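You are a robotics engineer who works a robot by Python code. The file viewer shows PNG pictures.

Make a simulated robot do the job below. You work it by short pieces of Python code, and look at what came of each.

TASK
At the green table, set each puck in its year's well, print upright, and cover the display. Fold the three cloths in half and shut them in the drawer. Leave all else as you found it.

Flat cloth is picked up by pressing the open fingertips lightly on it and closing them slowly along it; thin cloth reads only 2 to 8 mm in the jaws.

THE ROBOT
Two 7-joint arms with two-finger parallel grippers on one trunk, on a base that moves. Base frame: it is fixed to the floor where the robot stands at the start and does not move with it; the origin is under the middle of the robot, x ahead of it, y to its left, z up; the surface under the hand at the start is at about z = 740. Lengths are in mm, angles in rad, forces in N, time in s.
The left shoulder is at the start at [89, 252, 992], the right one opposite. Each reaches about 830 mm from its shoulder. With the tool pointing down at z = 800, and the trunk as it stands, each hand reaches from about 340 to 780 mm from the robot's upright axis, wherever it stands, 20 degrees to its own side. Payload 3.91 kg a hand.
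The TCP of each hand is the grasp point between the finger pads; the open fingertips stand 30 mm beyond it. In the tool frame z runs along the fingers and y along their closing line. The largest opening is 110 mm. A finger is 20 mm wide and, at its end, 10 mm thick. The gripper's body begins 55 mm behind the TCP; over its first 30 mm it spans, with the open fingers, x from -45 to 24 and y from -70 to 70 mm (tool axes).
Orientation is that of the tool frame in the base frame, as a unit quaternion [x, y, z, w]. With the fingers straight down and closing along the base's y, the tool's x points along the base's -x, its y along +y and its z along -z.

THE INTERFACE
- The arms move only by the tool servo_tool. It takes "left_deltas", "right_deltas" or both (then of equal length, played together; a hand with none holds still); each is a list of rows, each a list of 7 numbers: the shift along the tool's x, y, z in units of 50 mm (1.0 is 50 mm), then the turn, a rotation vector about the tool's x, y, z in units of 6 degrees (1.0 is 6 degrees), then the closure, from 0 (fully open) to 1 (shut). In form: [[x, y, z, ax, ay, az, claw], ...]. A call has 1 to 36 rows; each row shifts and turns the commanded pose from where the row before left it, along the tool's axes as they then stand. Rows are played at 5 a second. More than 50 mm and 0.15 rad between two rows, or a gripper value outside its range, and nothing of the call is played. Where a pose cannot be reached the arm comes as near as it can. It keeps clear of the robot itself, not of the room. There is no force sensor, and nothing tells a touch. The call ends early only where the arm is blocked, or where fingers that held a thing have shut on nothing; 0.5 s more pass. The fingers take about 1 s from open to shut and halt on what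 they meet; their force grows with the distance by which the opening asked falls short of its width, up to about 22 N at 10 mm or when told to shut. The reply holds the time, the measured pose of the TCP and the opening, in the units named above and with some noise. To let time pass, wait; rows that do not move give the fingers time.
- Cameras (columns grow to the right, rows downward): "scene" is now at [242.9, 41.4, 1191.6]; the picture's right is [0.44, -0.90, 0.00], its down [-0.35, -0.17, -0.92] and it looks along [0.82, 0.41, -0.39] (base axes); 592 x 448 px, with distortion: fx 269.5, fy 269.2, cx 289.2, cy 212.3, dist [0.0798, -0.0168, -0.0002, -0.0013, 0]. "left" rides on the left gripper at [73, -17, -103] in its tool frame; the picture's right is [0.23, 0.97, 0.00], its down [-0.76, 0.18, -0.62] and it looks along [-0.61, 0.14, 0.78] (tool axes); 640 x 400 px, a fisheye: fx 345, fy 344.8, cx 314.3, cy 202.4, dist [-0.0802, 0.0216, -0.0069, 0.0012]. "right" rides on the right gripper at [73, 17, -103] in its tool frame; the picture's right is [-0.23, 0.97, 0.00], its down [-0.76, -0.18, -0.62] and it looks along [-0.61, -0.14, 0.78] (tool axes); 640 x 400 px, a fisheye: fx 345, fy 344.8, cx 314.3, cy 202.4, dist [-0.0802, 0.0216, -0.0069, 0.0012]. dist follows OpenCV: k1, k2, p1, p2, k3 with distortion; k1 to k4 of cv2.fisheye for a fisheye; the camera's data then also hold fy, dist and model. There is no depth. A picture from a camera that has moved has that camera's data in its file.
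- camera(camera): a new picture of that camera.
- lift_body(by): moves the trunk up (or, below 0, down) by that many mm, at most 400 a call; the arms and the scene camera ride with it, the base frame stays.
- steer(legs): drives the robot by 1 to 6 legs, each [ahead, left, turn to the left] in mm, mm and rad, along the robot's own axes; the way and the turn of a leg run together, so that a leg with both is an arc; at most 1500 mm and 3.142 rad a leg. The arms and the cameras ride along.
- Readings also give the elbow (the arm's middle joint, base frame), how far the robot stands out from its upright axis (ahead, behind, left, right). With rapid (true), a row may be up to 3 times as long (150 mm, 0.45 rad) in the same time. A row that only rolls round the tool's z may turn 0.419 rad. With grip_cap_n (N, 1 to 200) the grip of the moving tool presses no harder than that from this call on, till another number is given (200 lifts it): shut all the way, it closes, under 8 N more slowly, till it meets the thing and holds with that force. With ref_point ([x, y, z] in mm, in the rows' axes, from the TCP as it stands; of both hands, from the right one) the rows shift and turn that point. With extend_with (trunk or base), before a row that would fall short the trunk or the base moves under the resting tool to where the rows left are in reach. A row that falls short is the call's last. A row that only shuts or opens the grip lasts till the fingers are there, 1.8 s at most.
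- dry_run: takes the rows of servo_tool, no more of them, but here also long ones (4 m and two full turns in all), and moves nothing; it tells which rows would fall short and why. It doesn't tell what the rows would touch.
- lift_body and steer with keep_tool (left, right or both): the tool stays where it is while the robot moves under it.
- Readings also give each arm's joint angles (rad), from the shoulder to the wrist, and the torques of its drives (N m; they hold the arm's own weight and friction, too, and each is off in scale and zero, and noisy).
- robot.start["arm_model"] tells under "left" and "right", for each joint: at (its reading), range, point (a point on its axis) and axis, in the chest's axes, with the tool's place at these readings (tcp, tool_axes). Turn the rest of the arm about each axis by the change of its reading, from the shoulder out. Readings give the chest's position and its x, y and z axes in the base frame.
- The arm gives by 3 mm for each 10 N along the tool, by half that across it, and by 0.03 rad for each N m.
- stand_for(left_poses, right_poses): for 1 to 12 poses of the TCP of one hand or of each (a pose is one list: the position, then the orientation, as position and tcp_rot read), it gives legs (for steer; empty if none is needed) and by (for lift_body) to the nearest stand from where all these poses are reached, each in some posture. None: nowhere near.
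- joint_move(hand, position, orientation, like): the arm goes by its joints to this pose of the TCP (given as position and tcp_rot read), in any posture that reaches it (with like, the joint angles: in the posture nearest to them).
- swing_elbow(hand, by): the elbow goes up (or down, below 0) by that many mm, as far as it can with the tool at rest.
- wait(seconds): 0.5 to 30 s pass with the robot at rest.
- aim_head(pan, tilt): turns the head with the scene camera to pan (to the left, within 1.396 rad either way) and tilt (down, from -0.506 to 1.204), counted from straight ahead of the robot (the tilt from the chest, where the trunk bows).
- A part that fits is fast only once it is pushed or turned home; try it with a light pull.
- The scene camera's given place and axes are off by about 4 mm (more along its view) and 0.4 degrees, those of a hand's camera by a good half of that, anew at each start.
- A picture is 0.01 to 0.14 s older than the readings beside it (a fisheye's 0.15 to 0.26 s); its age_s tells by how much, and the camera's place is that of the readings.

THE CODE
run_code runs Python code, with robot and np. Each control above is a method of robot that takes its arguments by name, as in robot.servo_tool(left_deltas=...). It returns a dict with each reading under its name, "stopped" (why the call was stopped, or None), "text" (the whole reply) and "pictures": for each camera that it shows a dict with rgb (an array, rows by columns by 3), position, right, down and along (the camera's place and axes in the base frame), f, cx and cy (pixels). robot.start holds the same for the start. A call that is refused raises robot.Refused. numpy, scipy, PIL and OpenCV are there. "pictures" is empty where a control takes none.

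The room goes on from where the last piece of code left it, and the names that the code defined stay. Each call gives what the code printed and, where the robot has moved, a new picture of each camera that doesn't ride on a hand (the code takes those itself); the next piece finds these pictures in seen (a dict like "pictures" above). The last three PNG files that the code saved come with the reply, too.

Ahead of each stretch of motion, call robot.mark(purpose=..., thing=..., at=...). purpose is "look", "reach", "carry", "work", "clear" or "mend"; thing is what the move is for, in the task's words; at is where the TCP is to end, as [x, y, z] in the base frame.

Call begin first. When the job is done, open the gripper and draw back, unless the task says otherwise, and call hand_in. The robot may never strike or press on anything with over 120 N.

Request:
begin()

```text
The code runs in /workdir/runs/start0.
time_s: 0.0
left_position: [562.7, 261.0, 897.7]
left_tcp_rot: [0.001, 1.0, 0.004, -0.003]
left_gripper_width: 110.0
left_joint angles: [2.417, 0.791, -1.597, 1.627, 1.73, -1.698, 0.841]
left_joint torques: [16.91, -2.11, 8.99, -0.98, 0.17, -0.17, -0.11]
left_elbow: [339.1, 467.0, 1046.0]
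right_position: [577.3, -174.0, 889.0]
right_tcp_rot: [-0.001, 1.0, 0.001, 0.005]
right_gripper_width: 110.0
right_joint angles: [2.342, 0.581, -1.517, 1.55, 1.679, -1.695, 0.976]
right_joint torques: [19.9, -0.06, 8.04, -0.47, -0.13, -0.18, -0.02]
right_elbow: [381.0, -410.0, 1035.0]
trunk travel left (down, up): [-251.0, 263.0]
robot x, y, heading: [3.5, -0.6, -0.004]
stands out: [620.0, 320.0, 540.0, 480.0]
chest position: [73.2, 0.0, 1004.1]
chest axes: [[0.8075, 0.0, -0.5899], [0.0, 1.0, 0.0], [0.5899, 0.0, 0.8075]]
head pan, tilt: [0.457, 0.405]
at 0 s; pictures: scene
```

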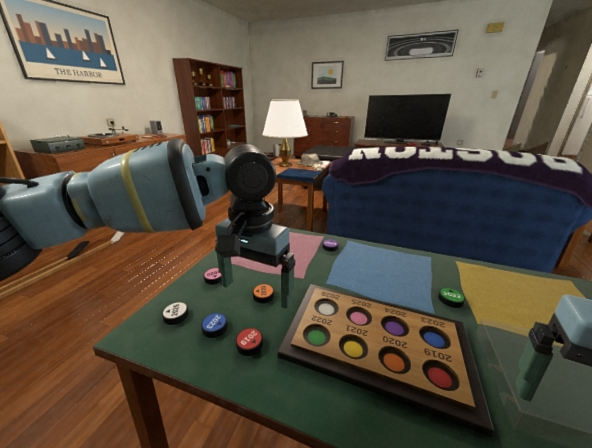

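```python
import json
from PIL import Image
s=robot.start
for k,v in s.items():
    if k not in ('pictures',): print(k, ':', v)
print(s['pictures'].keys())
for k,p in s['pictures'].items():
    print(k,{a:b for a,b in p.items() if a!='rgb'})
print([m for m in dir(robot) if not m.startswith('_')])
for c in ['left','right','scene']:
    r=robot.camera(camera=c)
    p=r['pictures'][c]
    print(c,{a:b for a,b in p.items() if a!='rgb'})
    im=Image.fromarray(p['rgb']); im=im.resize((im.width*2,im.height*2),Image.LANCZOS); im.save(f'{c}0.png')
```

```text
stopped : None
text : time_s: 0.0
left_position: [562.7, 261.0, 897.7]
left_tcp_rot: [0.001, 1.0, 0.004, -0.003]
left_gripper_width: 110.0
left_joint angles: [2.417, 0.791, -1.597, 1.627, 1.73, -1.698, 0.841]
left_joint torques: [16.91, -2.11, 8.99, -0.98, 0.17, -0.17, -0.11]
left_elbow: [339.1, 467.0, 1046.0]
right_position: [577.3, -174.0, 889.0]
right_tcp_rot: [-0.001, 1.0, 0.001, 0.005]
right_gripper_width: 110.0
right_joint angles: [2.342, 0.581, -1.517, 1.55, 1.679, -1.695, 0.976]
right_joint torques: [19.9, -0.06, 8.04, -0.47, -0.13, -0.18, -0.02]
right_elbow: [381.0, -410.0, 1035.0]
trunk travel left (down, up): [-251.0, 263.0]
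robot x, y, heading: [3.5, -0.6, -0.004]
stands out: [620.0, 320.0, 540.0, 480.0]
chest position: [73.2, 0.0, 1004.1]
chest axes: [[0.8075, 0.0, -0.5899], [0.0, 1.0, 0.0], [0.5899, 0.0, 0.8075]]
head pan, tilt: [0.457, 0.405]
time_s : 0.0
left_position : [562.7, 261.0, 897.7]
left_tcp_rot : [0.001, 1.0, 0.004, -0.003]
left_gripper_width : 110.0
left_joint angles : [2.417, 0.791, -1.597, 1.627, 1.73, -1.698, 0.841]
left_joint torques : [16.91, -2.11, 8.99, -0.98, 0.17, -0.17, -0.11]
left_elbow : [339.1, 467.0, 1046.0]
right_position : [577.3, -174.0, 889.0]
right_tcp_rot : [-0.001, 1.0, 0.001, 0.005]
right_gripper_width : 110.0
right_joint angles : [2.342, 0.581, -1.517, 1.55, 1.679, -1.695, 0.976]
right_joint torques : [19.9, -0.06, 8.04, -0.47, -0.13, -0.18, -0.02]
right_elbow : [381.0, -410.0, 1035.0]
trunk travel left (down, up) : [-251.0, 263.0]
robot x, y, heading : [3.5, -0.6, -0.004]
stands out : [620.0, 320.0, 540.0, 480.0]
chest position : [73.2, 0.0, 1004.1]
chest axes : [[0.8075, 0.0, -0.5899], [0.0, 1.0, 0.0], [0.5899, 0.0, 0.8075]]
head pan, tilt : [0.457, 0.405]
arm_model : {'left': {'at': [2.41815, 0.79046, -1.5968, 1.62612, 1.72962, -1.69768, 0.8409], 'range': [[-1.15192, 2.96706], [-0.40143, 2.56563], [-2.56563, 2.56563], [0.03491, 2.51327], [-2.86234, 2.86234], [-2.00713, 2.00713], [-3.00197, 3.00197]], 'point': [[20.0, 182.0, 0.0], [20.0, 252.0, 0.0], [66.5, 323.0, 52.6], [189.7, 467.4, 190.9], [250.0, 414.7, 255.3], [346.8, 259.8, 356.7], [379.0, 260.1, 312.1]], 'axis': [[0.0, -1.0, 0.0], [-0.7495, 0.0, 0.662], [-0.4657, -0.7107, -0.5273], [0.737, 0.0183, -0.6757], [-0.4634, 0.7414, -0.4853], [-0.6024, -0.6652, -0.4411], [-0.586, -0.0066, 0.8103]], 'slides': [False, False, False, False, False, False, False], 'tcp': [458.1, 261.0, 202.7], 'tool_axes':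 [[-0.8103, 0.0022, -0.586], [-0.0021, 1.0, 0.0066], [0.586, 0.0066, -0.8103]]}, 'right': {'at': [2.34188, 0.58207, -1.51739, 1.54933, 1.67813, -1.69559, 0.97581], 'range': [[-1.15192, 2.96706], [-0.40143, 2.56563], [-2.56563, 2.56563], [0.03491, 2.51327], [-2.86234, 2.86234], [-2.00713, 2.00713], [-3.00197, 3.00197]], 'point': [[20.0, -182.0, 0.0], [20.0, -252.0, 0.0], [79.8, -306.9, 58.1], [230.1, -409.9, 206.4], [284.1, -346.1, 266.1], [361.3, -174.4, 356.6], [394.2, -174.2, 312.6]], 'axis': [[0.0, -1.0, 0.0], [0.6969, 0.0, -0.7172], [0.5991, -0.5497, 0.5821], [-0.7169, -0.0446, 0.6957], [0.3692, 0.8222, 0.4332], [0.6648, -0.5594, 0.4951], [0.5984, 0.002, -0.8012]], 'slides': [False, False, False, False, False, False, False], 'tcp': [475.0, -174.0, 204.4], 'tool_axes': [[-0.8012, -0.0013, -0.5984], [-0.0023, 1.0, 0.0008], [0.5984, 0.002, -0.8012]]}}
dict_keys(['scene', 'right', 'left'])
scene {'position': array([ 242.9,   41.4, 1191.6]), 'right': array([ 0.4416, -0.8972,  0.    ]), 'down': array([-0.3535, -0.174 , -0.9191]), 'along': array([ 0.8246,  0.4058, -0.394 ]), 'f': 269.5, 'cx': 289.2, 'cy': 212.3, 'fy': 269.2, 'dist': array([ 0.0798, -0.0168, -0.0002, -0.0013,  0.    ]), 'model': 'radial', 'age_s': 0.044}
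right {'position': array([ 503.3, -156.3,  990.8]), 'right': array([0.225 , 0.9743, 0.003 ]), 'down': array([ 0.7548, -0.1762,  0.6319]), 'along': array([ 0.6163, -0.1399, -0.7751]), 'f': 345.0, 'cx': 314.3, 'cy': 202.4, 'fy': 344.8, 'dist': array([-0.0802,  0.0216, -0.0069,  0.0012]), 'model': 'fisheye', 'age_s': 0.191}
left {'position': array([ 490.1,  243.2, 1001.1]), 'right': array([-0.226 ,  0.9741,  0.0059]), 'down': array([0.7642, 0.1735, 0.6213]), 'along': array([ 0.6041,  0.1449, -0.7836]), 'f': 345.0, 'cx': 314.3, 'cy': 202.4, 'fy': 344.8, 'dist': array([-0.0802,  0.0216, -0.0069,  0.0012]), 'model': 'fisheye', 'age_s': 0.153}
['Refused', 'start']
left {'position': array([ 490.1,  243.2, 1001.1]), 'right': array([-0.226 ,  0.9741,  0.0059]), 'down': array([0.7642, 0.1735, 0.6213]), 'along': array([ 0.6041,  0.1449, -0.7836]), 'f': 345.0, 'cx': 314.3, 'cy': 202.4, 'fy': 344.8, 'dist': array([-0.0802,  0.0216, -0.0069,  0.0012]), 'model': 'fisheye', 'age_s': 0.153}
right {'position': array([ 503.3, -156.3,  990.8]), 'right': array([0.225 , 0.9743, 0.003 ]), 'down': array([ 0.7548, -0.1762,  0.6319]), 'along': array([ 0.6163, -0.1399, -0.7751]), 'f': 345.0, 'cx': 314.3, 'cy': 202.4, 'fy': 344.8, 'dist': array([-0.0802,  0.0216, -0.0069,  0.0012]), 'model': 'fisheye', 'age_s': 0.191}
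scene {'position': array([ 242.9,   41.4, 1191.6]), 'right': array([ 0.4416, -0.8972,  0.    ]), 'down': array([-0.3535, -0.174 , -0.9191]), 'along': array([ 0.8246,  0.4058, -0.394 ]), 'f': 269.5, 'cx': 289.2, 'cy': 212.3, 'fy': 269.2, 'dist': array([ 0.0798, -0.0168, -0.0002, -0.0013,  0.    ]), 'model': 'radial', 'age_s': 0.044}
at 0 s; pictures: left0.png, right0.png, scene0.png
```

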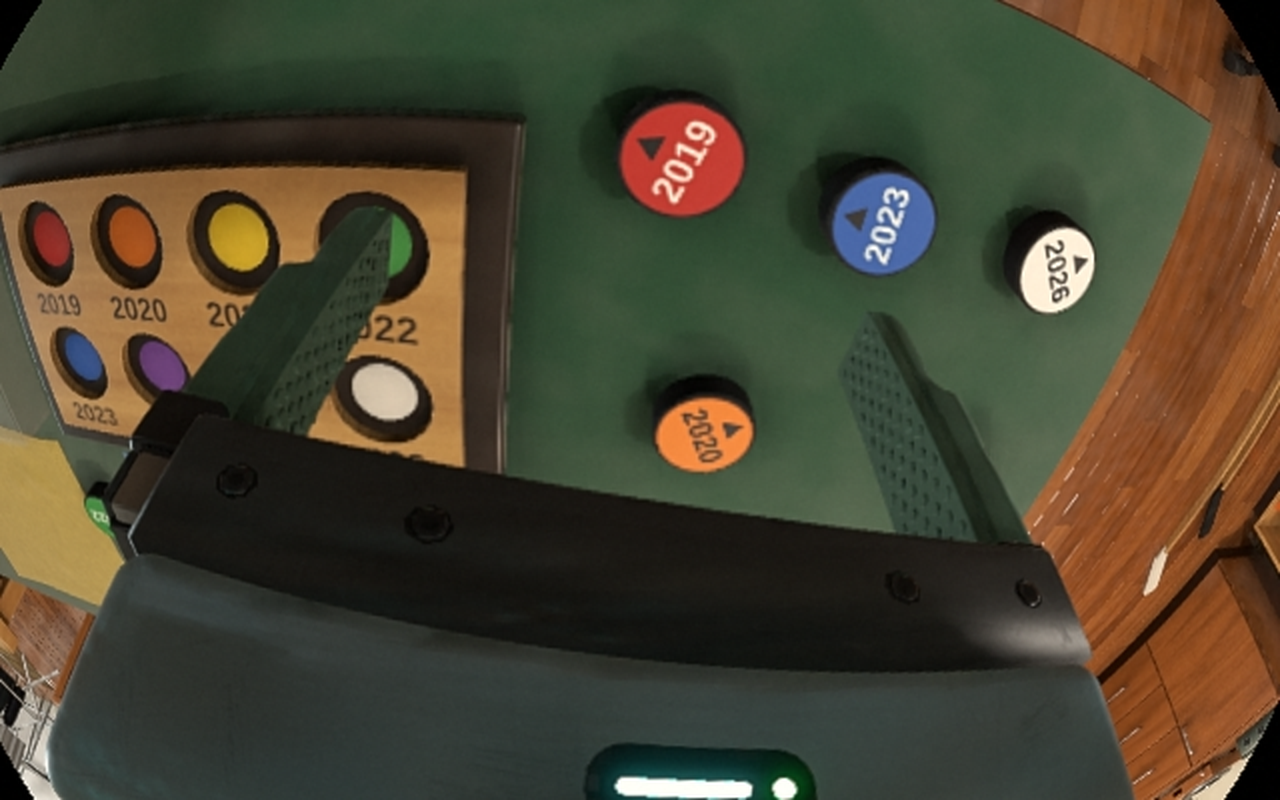

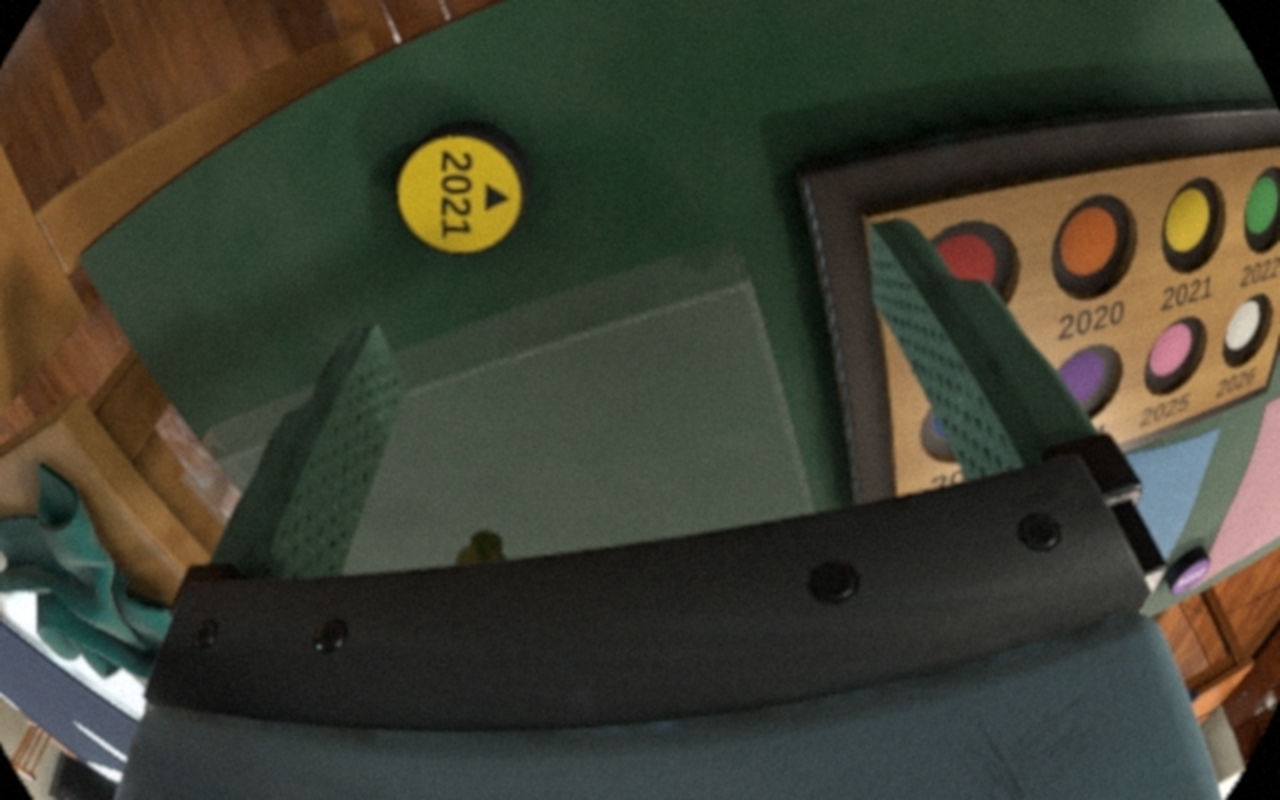

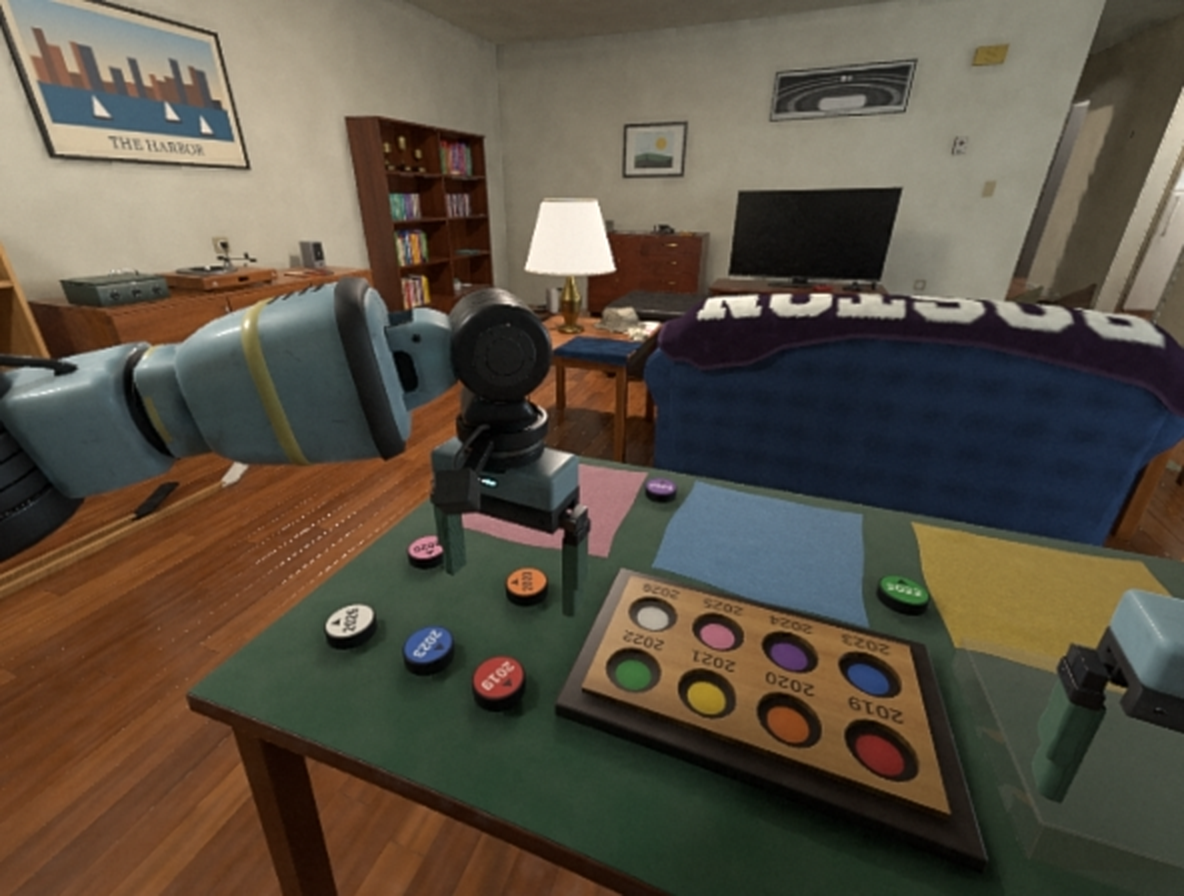

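```python
import cv2
from scipy.spatial.transform import Rotation as Rot
np.set_printoptions(precision=1,suppress=True,linewidth=150)
PICS={}
def K(p): return np.array([[p['f'],0,p['cx']],[0,p['fy'],p['cy']],[0,0,1.]])
def Rc(p): return np.array([p['right'],p['down'],p['along']])
def proj(p,X):
    X=np.atleast_2d(np.array(X,float)); c=(X-p['position'])@Rc(p).T
    if p['model']=='fisheye':
        r=np.hypot(c[:,0],c[:,1]); th=np.arctan2(r,c[:,2]); k=p['dist']
        td=th*(1+k[0]*th**2+k[1]*th**4+k[2]*th**6+k[3]*th**8); sc=td/np.maximum(r,1e-9)
        return np.stack([p['f']*c[:,0]*sc+p['cx'],p['fy']*c[:,1]*sc+p['cy']],1)
    x=c[:,0]/c[:,2]; y=c[:,1]/c[:,2]; k1,k2,p1,p2,k3=p['dist']; r2=x*x+y*y
    g=1+k1*r2+k2*r2**2+k3*r2**3
    xd=x*g+2*p1*x*y+p2*(r2+2*x*x); yd=y*g+p1*(r2+2*y*y)+2*p2*x*y
    u=np.stack([p['f']*xd+p['cx'],p['fy']*yd+p['cy']],1)
    u[(c[:,2]<=0)|(r2>3.2)]=-1e4
    return u
def ray(p,uv):
    uv=np.atleast_2d(np.array(uv,float))
    if p['model']=='fisheye':
        x=(uv[:,0]-p['cx'])/p['f']; y=(uv[:,1]-p['cy'])/p['fy']; td=np.hypot(x,y); th=td.copy(); k=p['dist']
        for i in range(20):
            f=th*(1+k[0]*th**2+k[1]*th**4+k[2]*th**6+k[3]*th**8)-td
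            d=1+3*k[0]*th**2+5*k[1]*th**4+7*k[2]*th**6+9*k[3]*th**8; th=th-f/d
        c=np.stack([np.sin(th)*x/np.maximum(td,1e-9),np.sin(th)*y/np.maximum(td,1e-9),np.cos(th)],1)
    else:
        n=cv2.undistortPointsIter(uv.reshape(-1,1,2),K(p),np.array(p['dist']),None,None,(cv2.TERM_CRITERIA_COUNT|cv2.TERM_CRITERIA_EPS,50,1e-9)).reshape(-1,2)
        c=np.c_[n,np.ones(len(n))]; c/=np.linalg.norm(c,axis=1)[:,None]
    return c@Rc(p)
def onz(p,uv,z):
    d=ray(p,uv); t=(z-p['position'][2])/d[:,2]; return p['position']+d*t[:,None]
def tri(obs):
    A=np.zeros((3,3)); b=np.zeros(3)
    for p,uv in obs:
        d=ray(p,uv)[0]; M=np.eye(3)-np.outer(d,d); A+=M; b+=M@p['position']
    X=np.linalg.solve(A,b)
    res=[np.linalg.norm(np.cross(ray(p,uv)[0],X-p['position'])) for p,uv in obs]
    return X,np.array(res)
def save(p,name,sc=2,crop=None):
    im=Image.fromarray(p['rgb'])
    if crop: im=im.crop(crop)
    im=im.resize((int(im.width*sc),int(im.height*sc)),Image.LANCZOS); im.save(name+'.png')
def cam(c,name=None,sc=2,n=1):
    ps=[robot.camera(camera=c)['pictures'][c] for i in range(n)]
    p=dict(ps[-1]); p['rgb']=np.mean([q['rgb'].astype(float) for q in ps],0).round().astype(np.uint8)
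    if name: PICS[name]=p; save(p,name,sc)
    return p
def ortho(p,z,xr,yr,res=1.0,name=None,grid=50):
    # top view: up = +x, right = -y
    xs=np.arange(xr[1],xr[0],-res); ys=np.arange(yr[1],yr[0],-res)
    XX,YY=np.meshgrid(xs,ys,indexing='ij')
    uv=proj(p,np.c_[XX.ravel(),YY.ravel(),np.full(XX.size,z)]).astype(np.float32)
    im=cv2.remap(p['rgb'],uv[:,0].reshape(XX.shape),uv[:,1].reshape(XX.shape),cv2.INTER_CUBIC)
    if name:
        g=im.copy()
        if grid:
            for x in range(int(np.ceil(xr[0]/grid))*grid,int(xr[1]),grid):
                r=int(round((xr[1]-x)/res)); cv2.line(g,(0,r),(8,r),(255,255,255),1); cv2.putText(g,str(x),(10,r+4),0,0.4,(255,255,255),1)
                for y in range(int(np.ceil(yr[0]/grid))*grid,int(yr[1]),grid):
                    c=int(round((yr[1]-y)/res)); cv2.drawMarker(g,(c,r),(255,255,255),0,5,1)
            for y in range(int(np.ceil(yr[0]/grid))*grid,int(yr[1]),grid):
                c=int(round((yr[1]-y)/res)); cv2.putText(g,str(y),(c-14,12),0,0.4,(255,255,255),1)
        Image.fromarray(g).save(name+'.png')
    return im
cam('left','L0',n=4); cam('right','R0',n=4); cam('scene','S0',n=4)
robot.mark(purpose='look',thing='green table',at=[577,-174,889])
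r=robot.aim_head(pan=0.0,tilt=0.85)
print(r['text'])
cam('scene','S1',n=4)
```

```text
time_s: 1.3
left_position: [562.7, 261.1, 897.7]
left_tcp_rot: [0.001, 1.0, 0.004, -0.003]
left_gripper_width: 110.0
left_joint angles: [2.417, 0.791, -1.597, 1.627, 1.73, -1.698, 0.841]
left_joint torques: [16.68, -2.39, 8.37, -0.69, 0.11, -0.11, 0.05]
left_elbow: [339.1, 467.0, 1046.0]
right_position: [577.3, -173.9, 889.0]
right_tcp_rot: [-0.001, 1.0, 0.001, 0.005]
right_gripper_width: 110.0
right_joint angles: [2.342, 0.581, -1.517, 1.55, 1.679, -1.696, 0.976]
right_joint torques: [19.88, -0.04, 8.02, -0.56, -0.16, -0.18, -0.03]
right_elbow: [381.0, -410.0, 1035.0]
trunk travel left (down, up): [-251.0, 263.0]
robot x, y, heading: [3.5, -0.6, -0.004]
stands out: [620.0, 320.0, 540.0, 480.0]
chest position: [73.2, 0.0, 1004.1]
chest axes: [[0.8075, 0.0, -0.5899], [0.0, 1.0, 0.0], [0.5899, 0.0, 0.8075]]
head pan, tilt: [0.002, 0.85]
at 1 s; pictures: scene, R0.png, S0.png, S1.png
```

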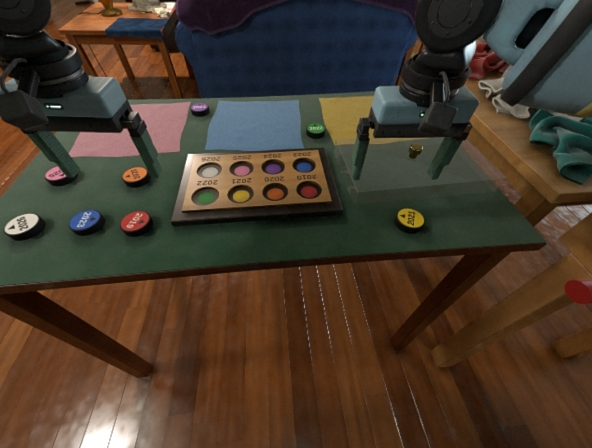

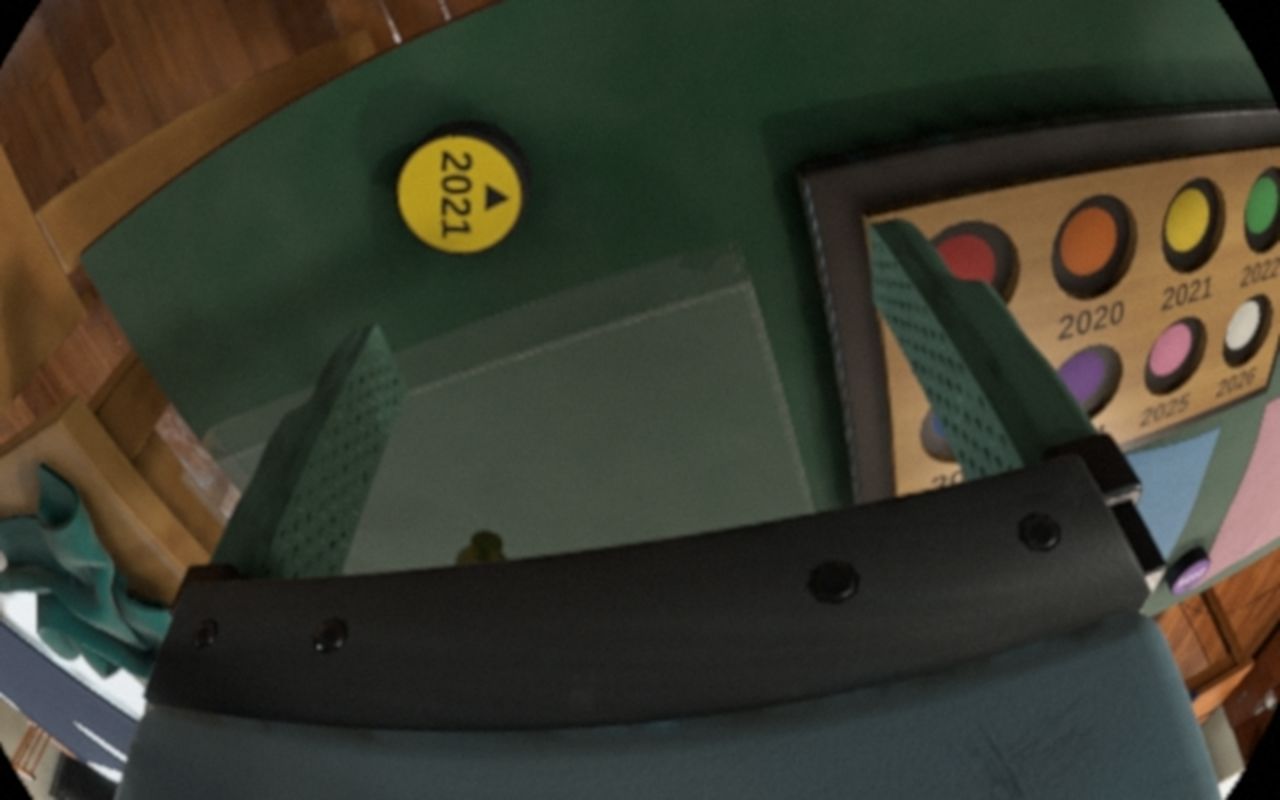

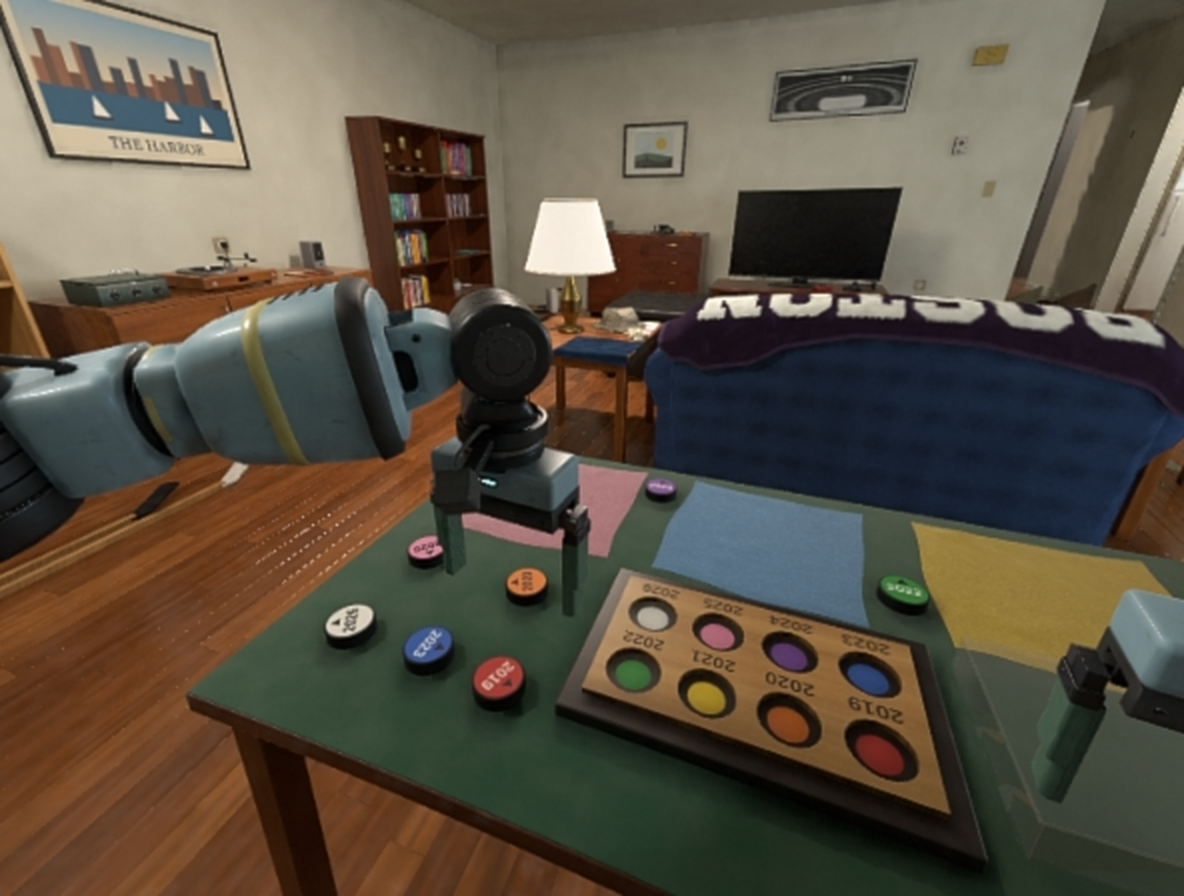

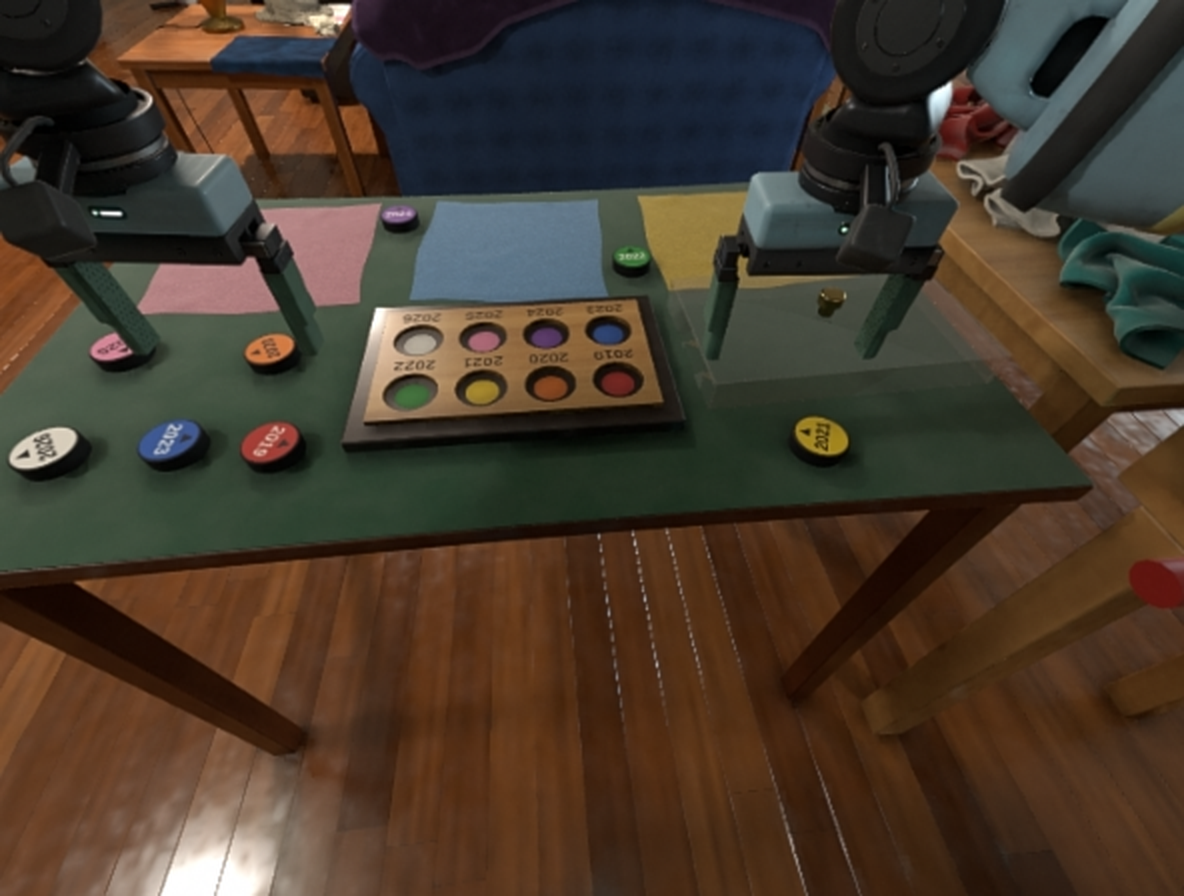

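```python
ortho(PICS['S1'],740,(400,1200),(-600,700),1.0,'o1')
ortho(PICS['S0'],740,(400,1200),(-600,700),1.0,'o0')
save(PICS['S1'],'c1',5,(300,60,592,260))
```

```text
at 1 s; pictures: o1.png, o0.png, c1.png
```

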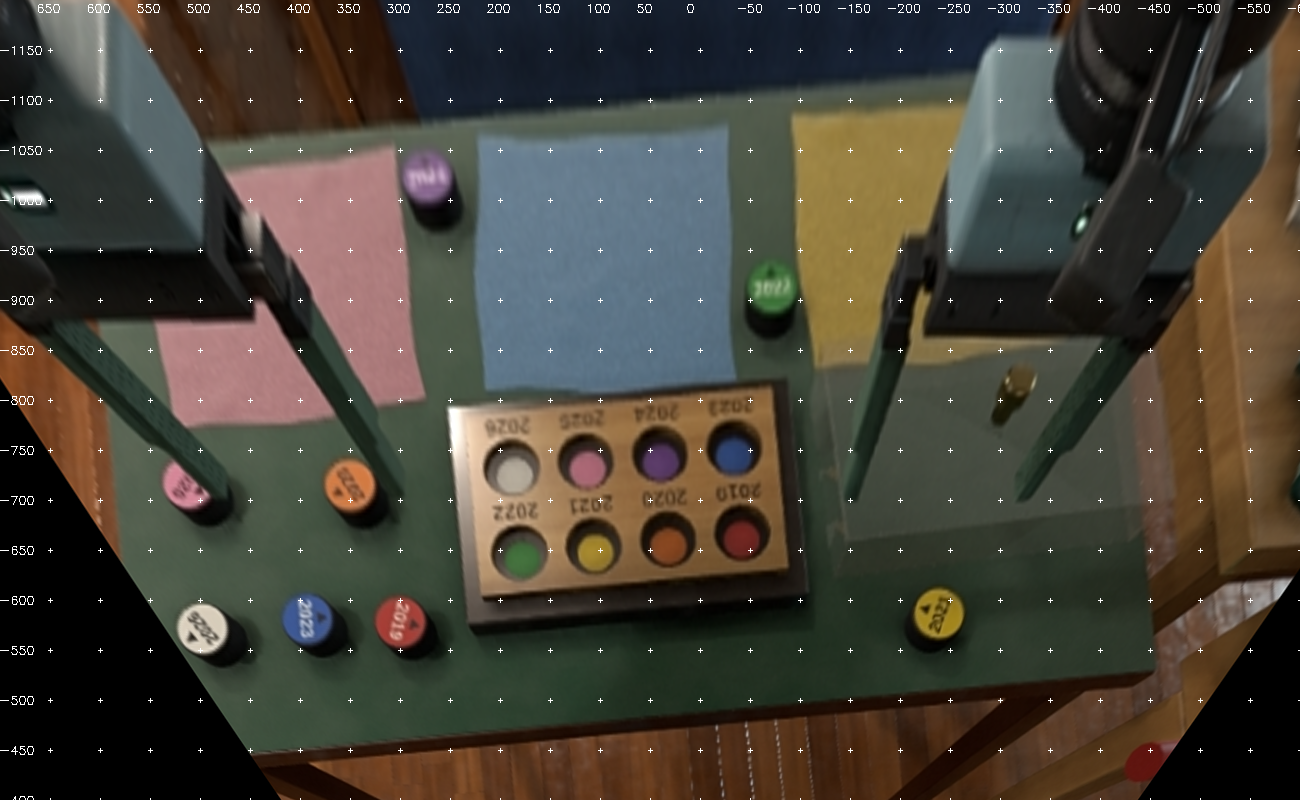

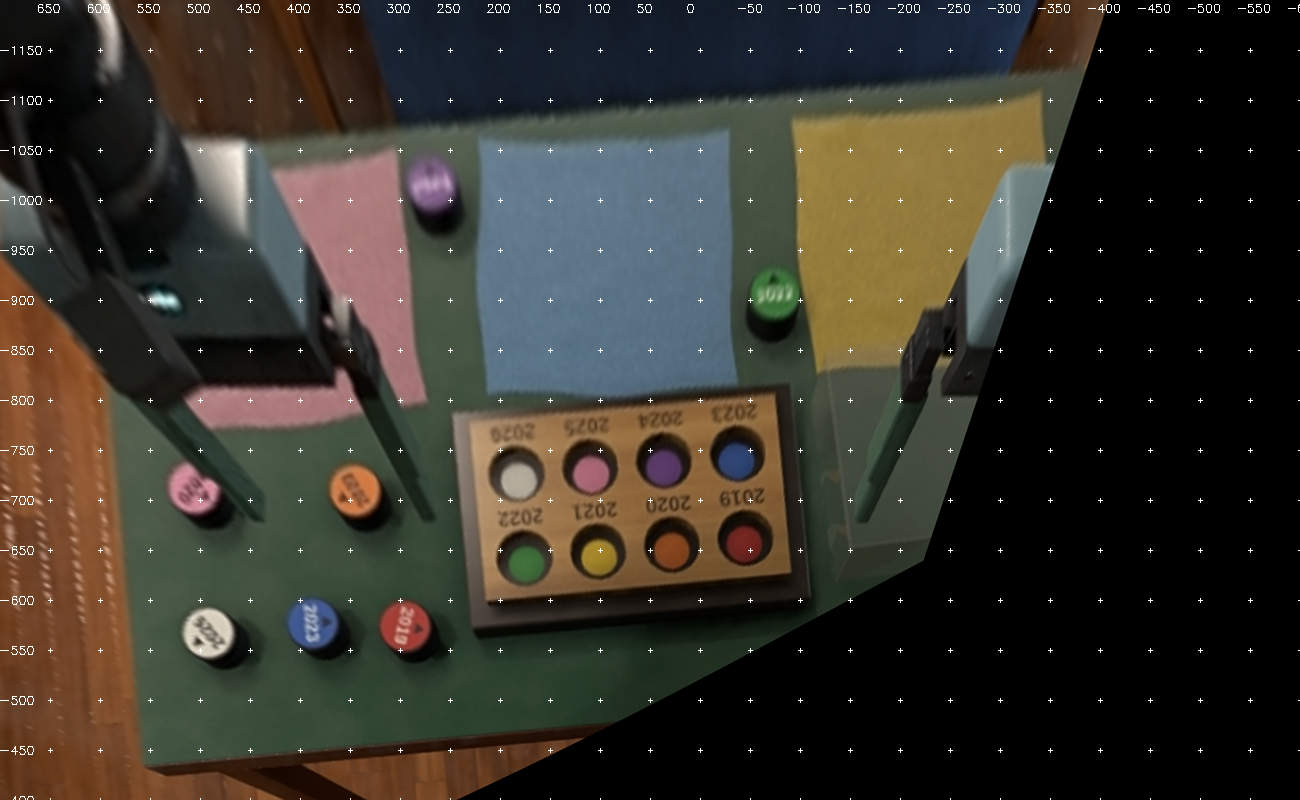

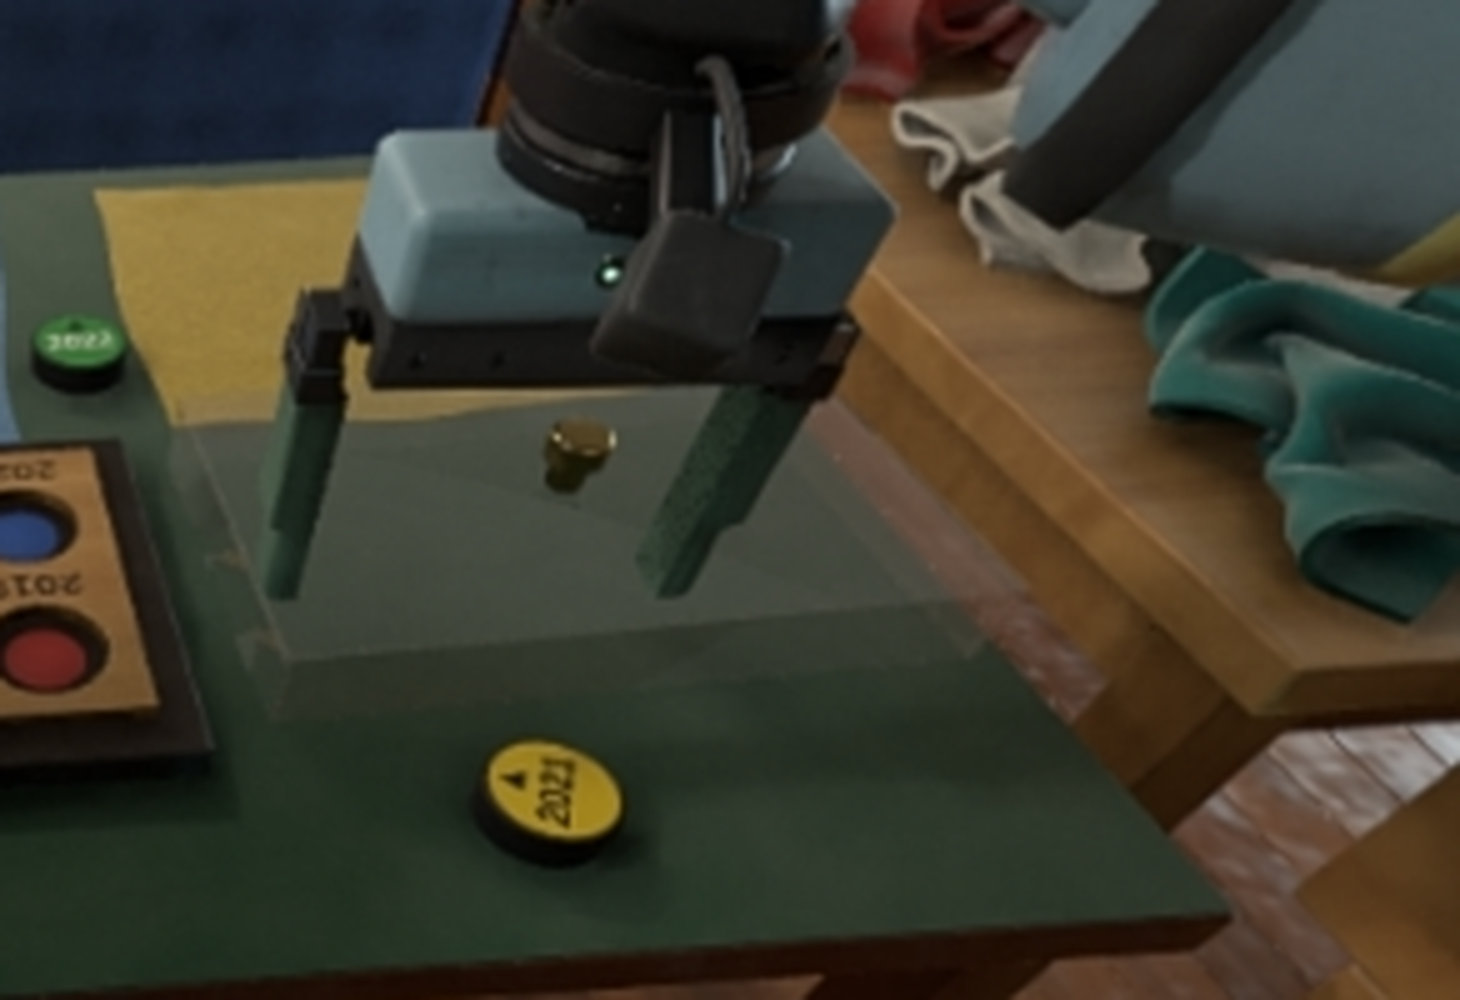

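```python
robot.mark(purpose='look',thing='drawer and the way round the table',at=[577,-174,889])
robot.aim_head(pan=-0.9,tilt=0.55)
cam('scene','S2',n=4)
robot.aim_head(pan=1.0,tilt=0.55)
cam('scene','S3',n=4)
```

```text
at 5 s; pictures: scene, S2.png, S3.png
```

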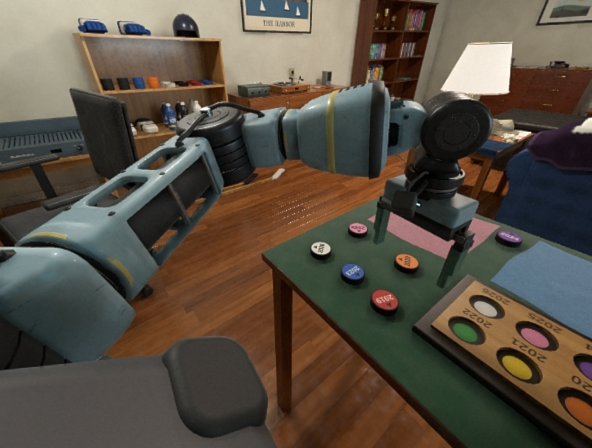

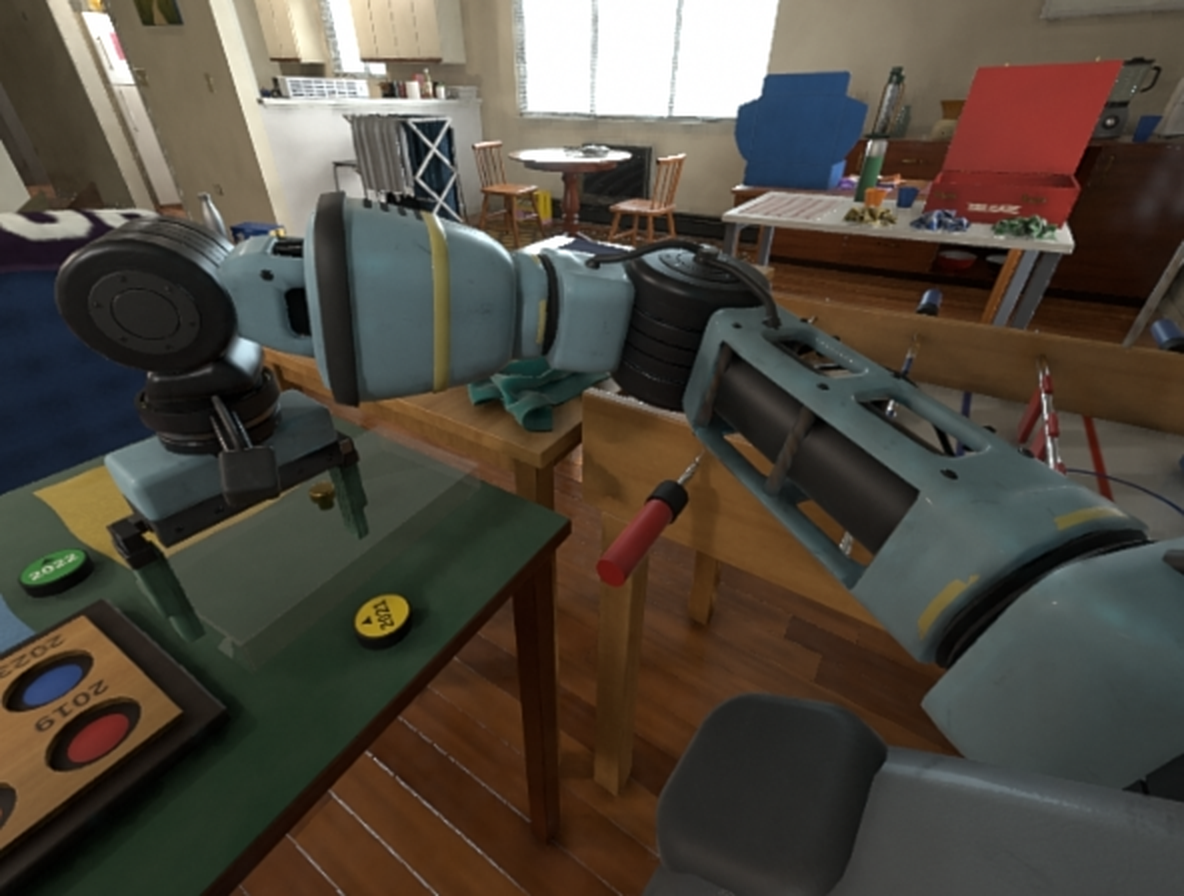

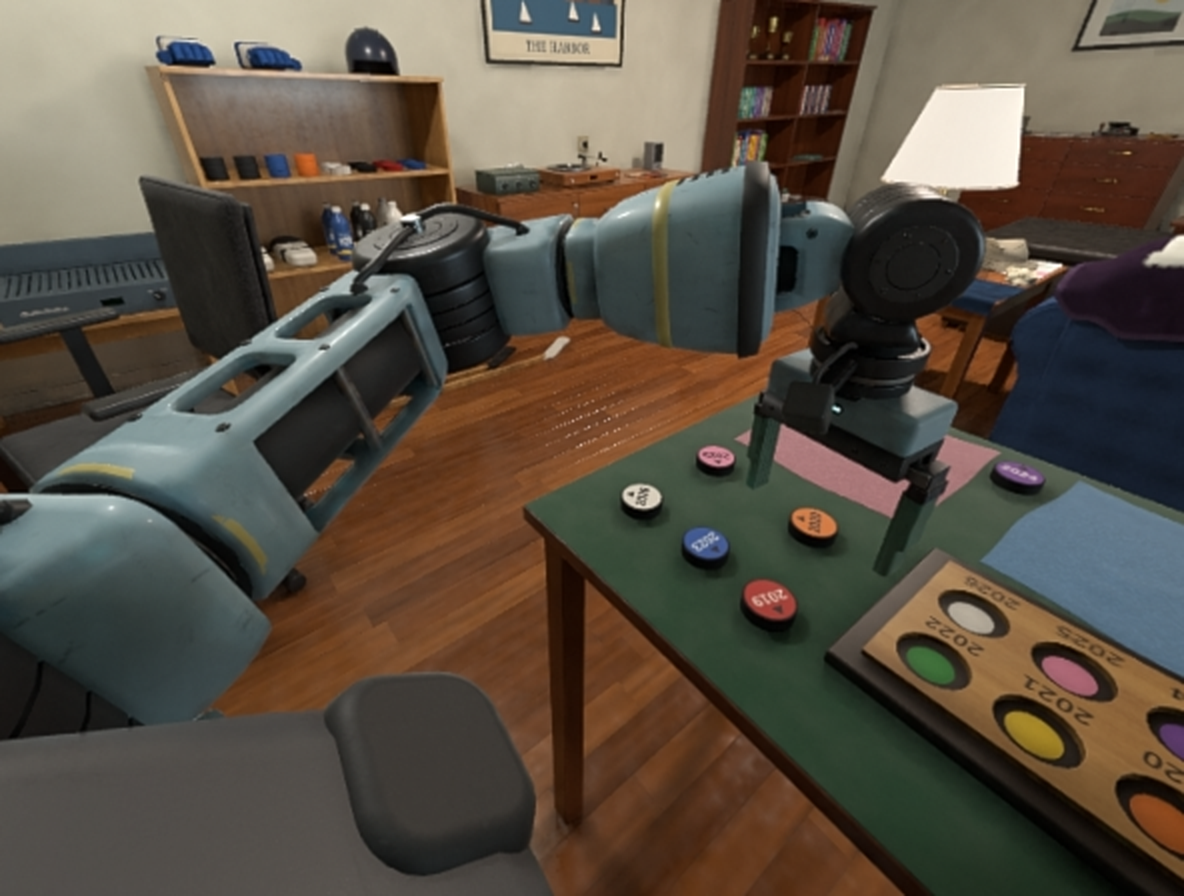

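```python
ortho(PICS['L0'],757,(480,760),(0,560),0.4,'oL',50)
ortho(PICS['R0'],757,(480,800),(-460,100),0.4,'oR',50)
save(PICS['S3'],'c3',6,(380,250,592,448))
```

```text
at 5 s; pictures: oL.png, oR.png, c3.png
```

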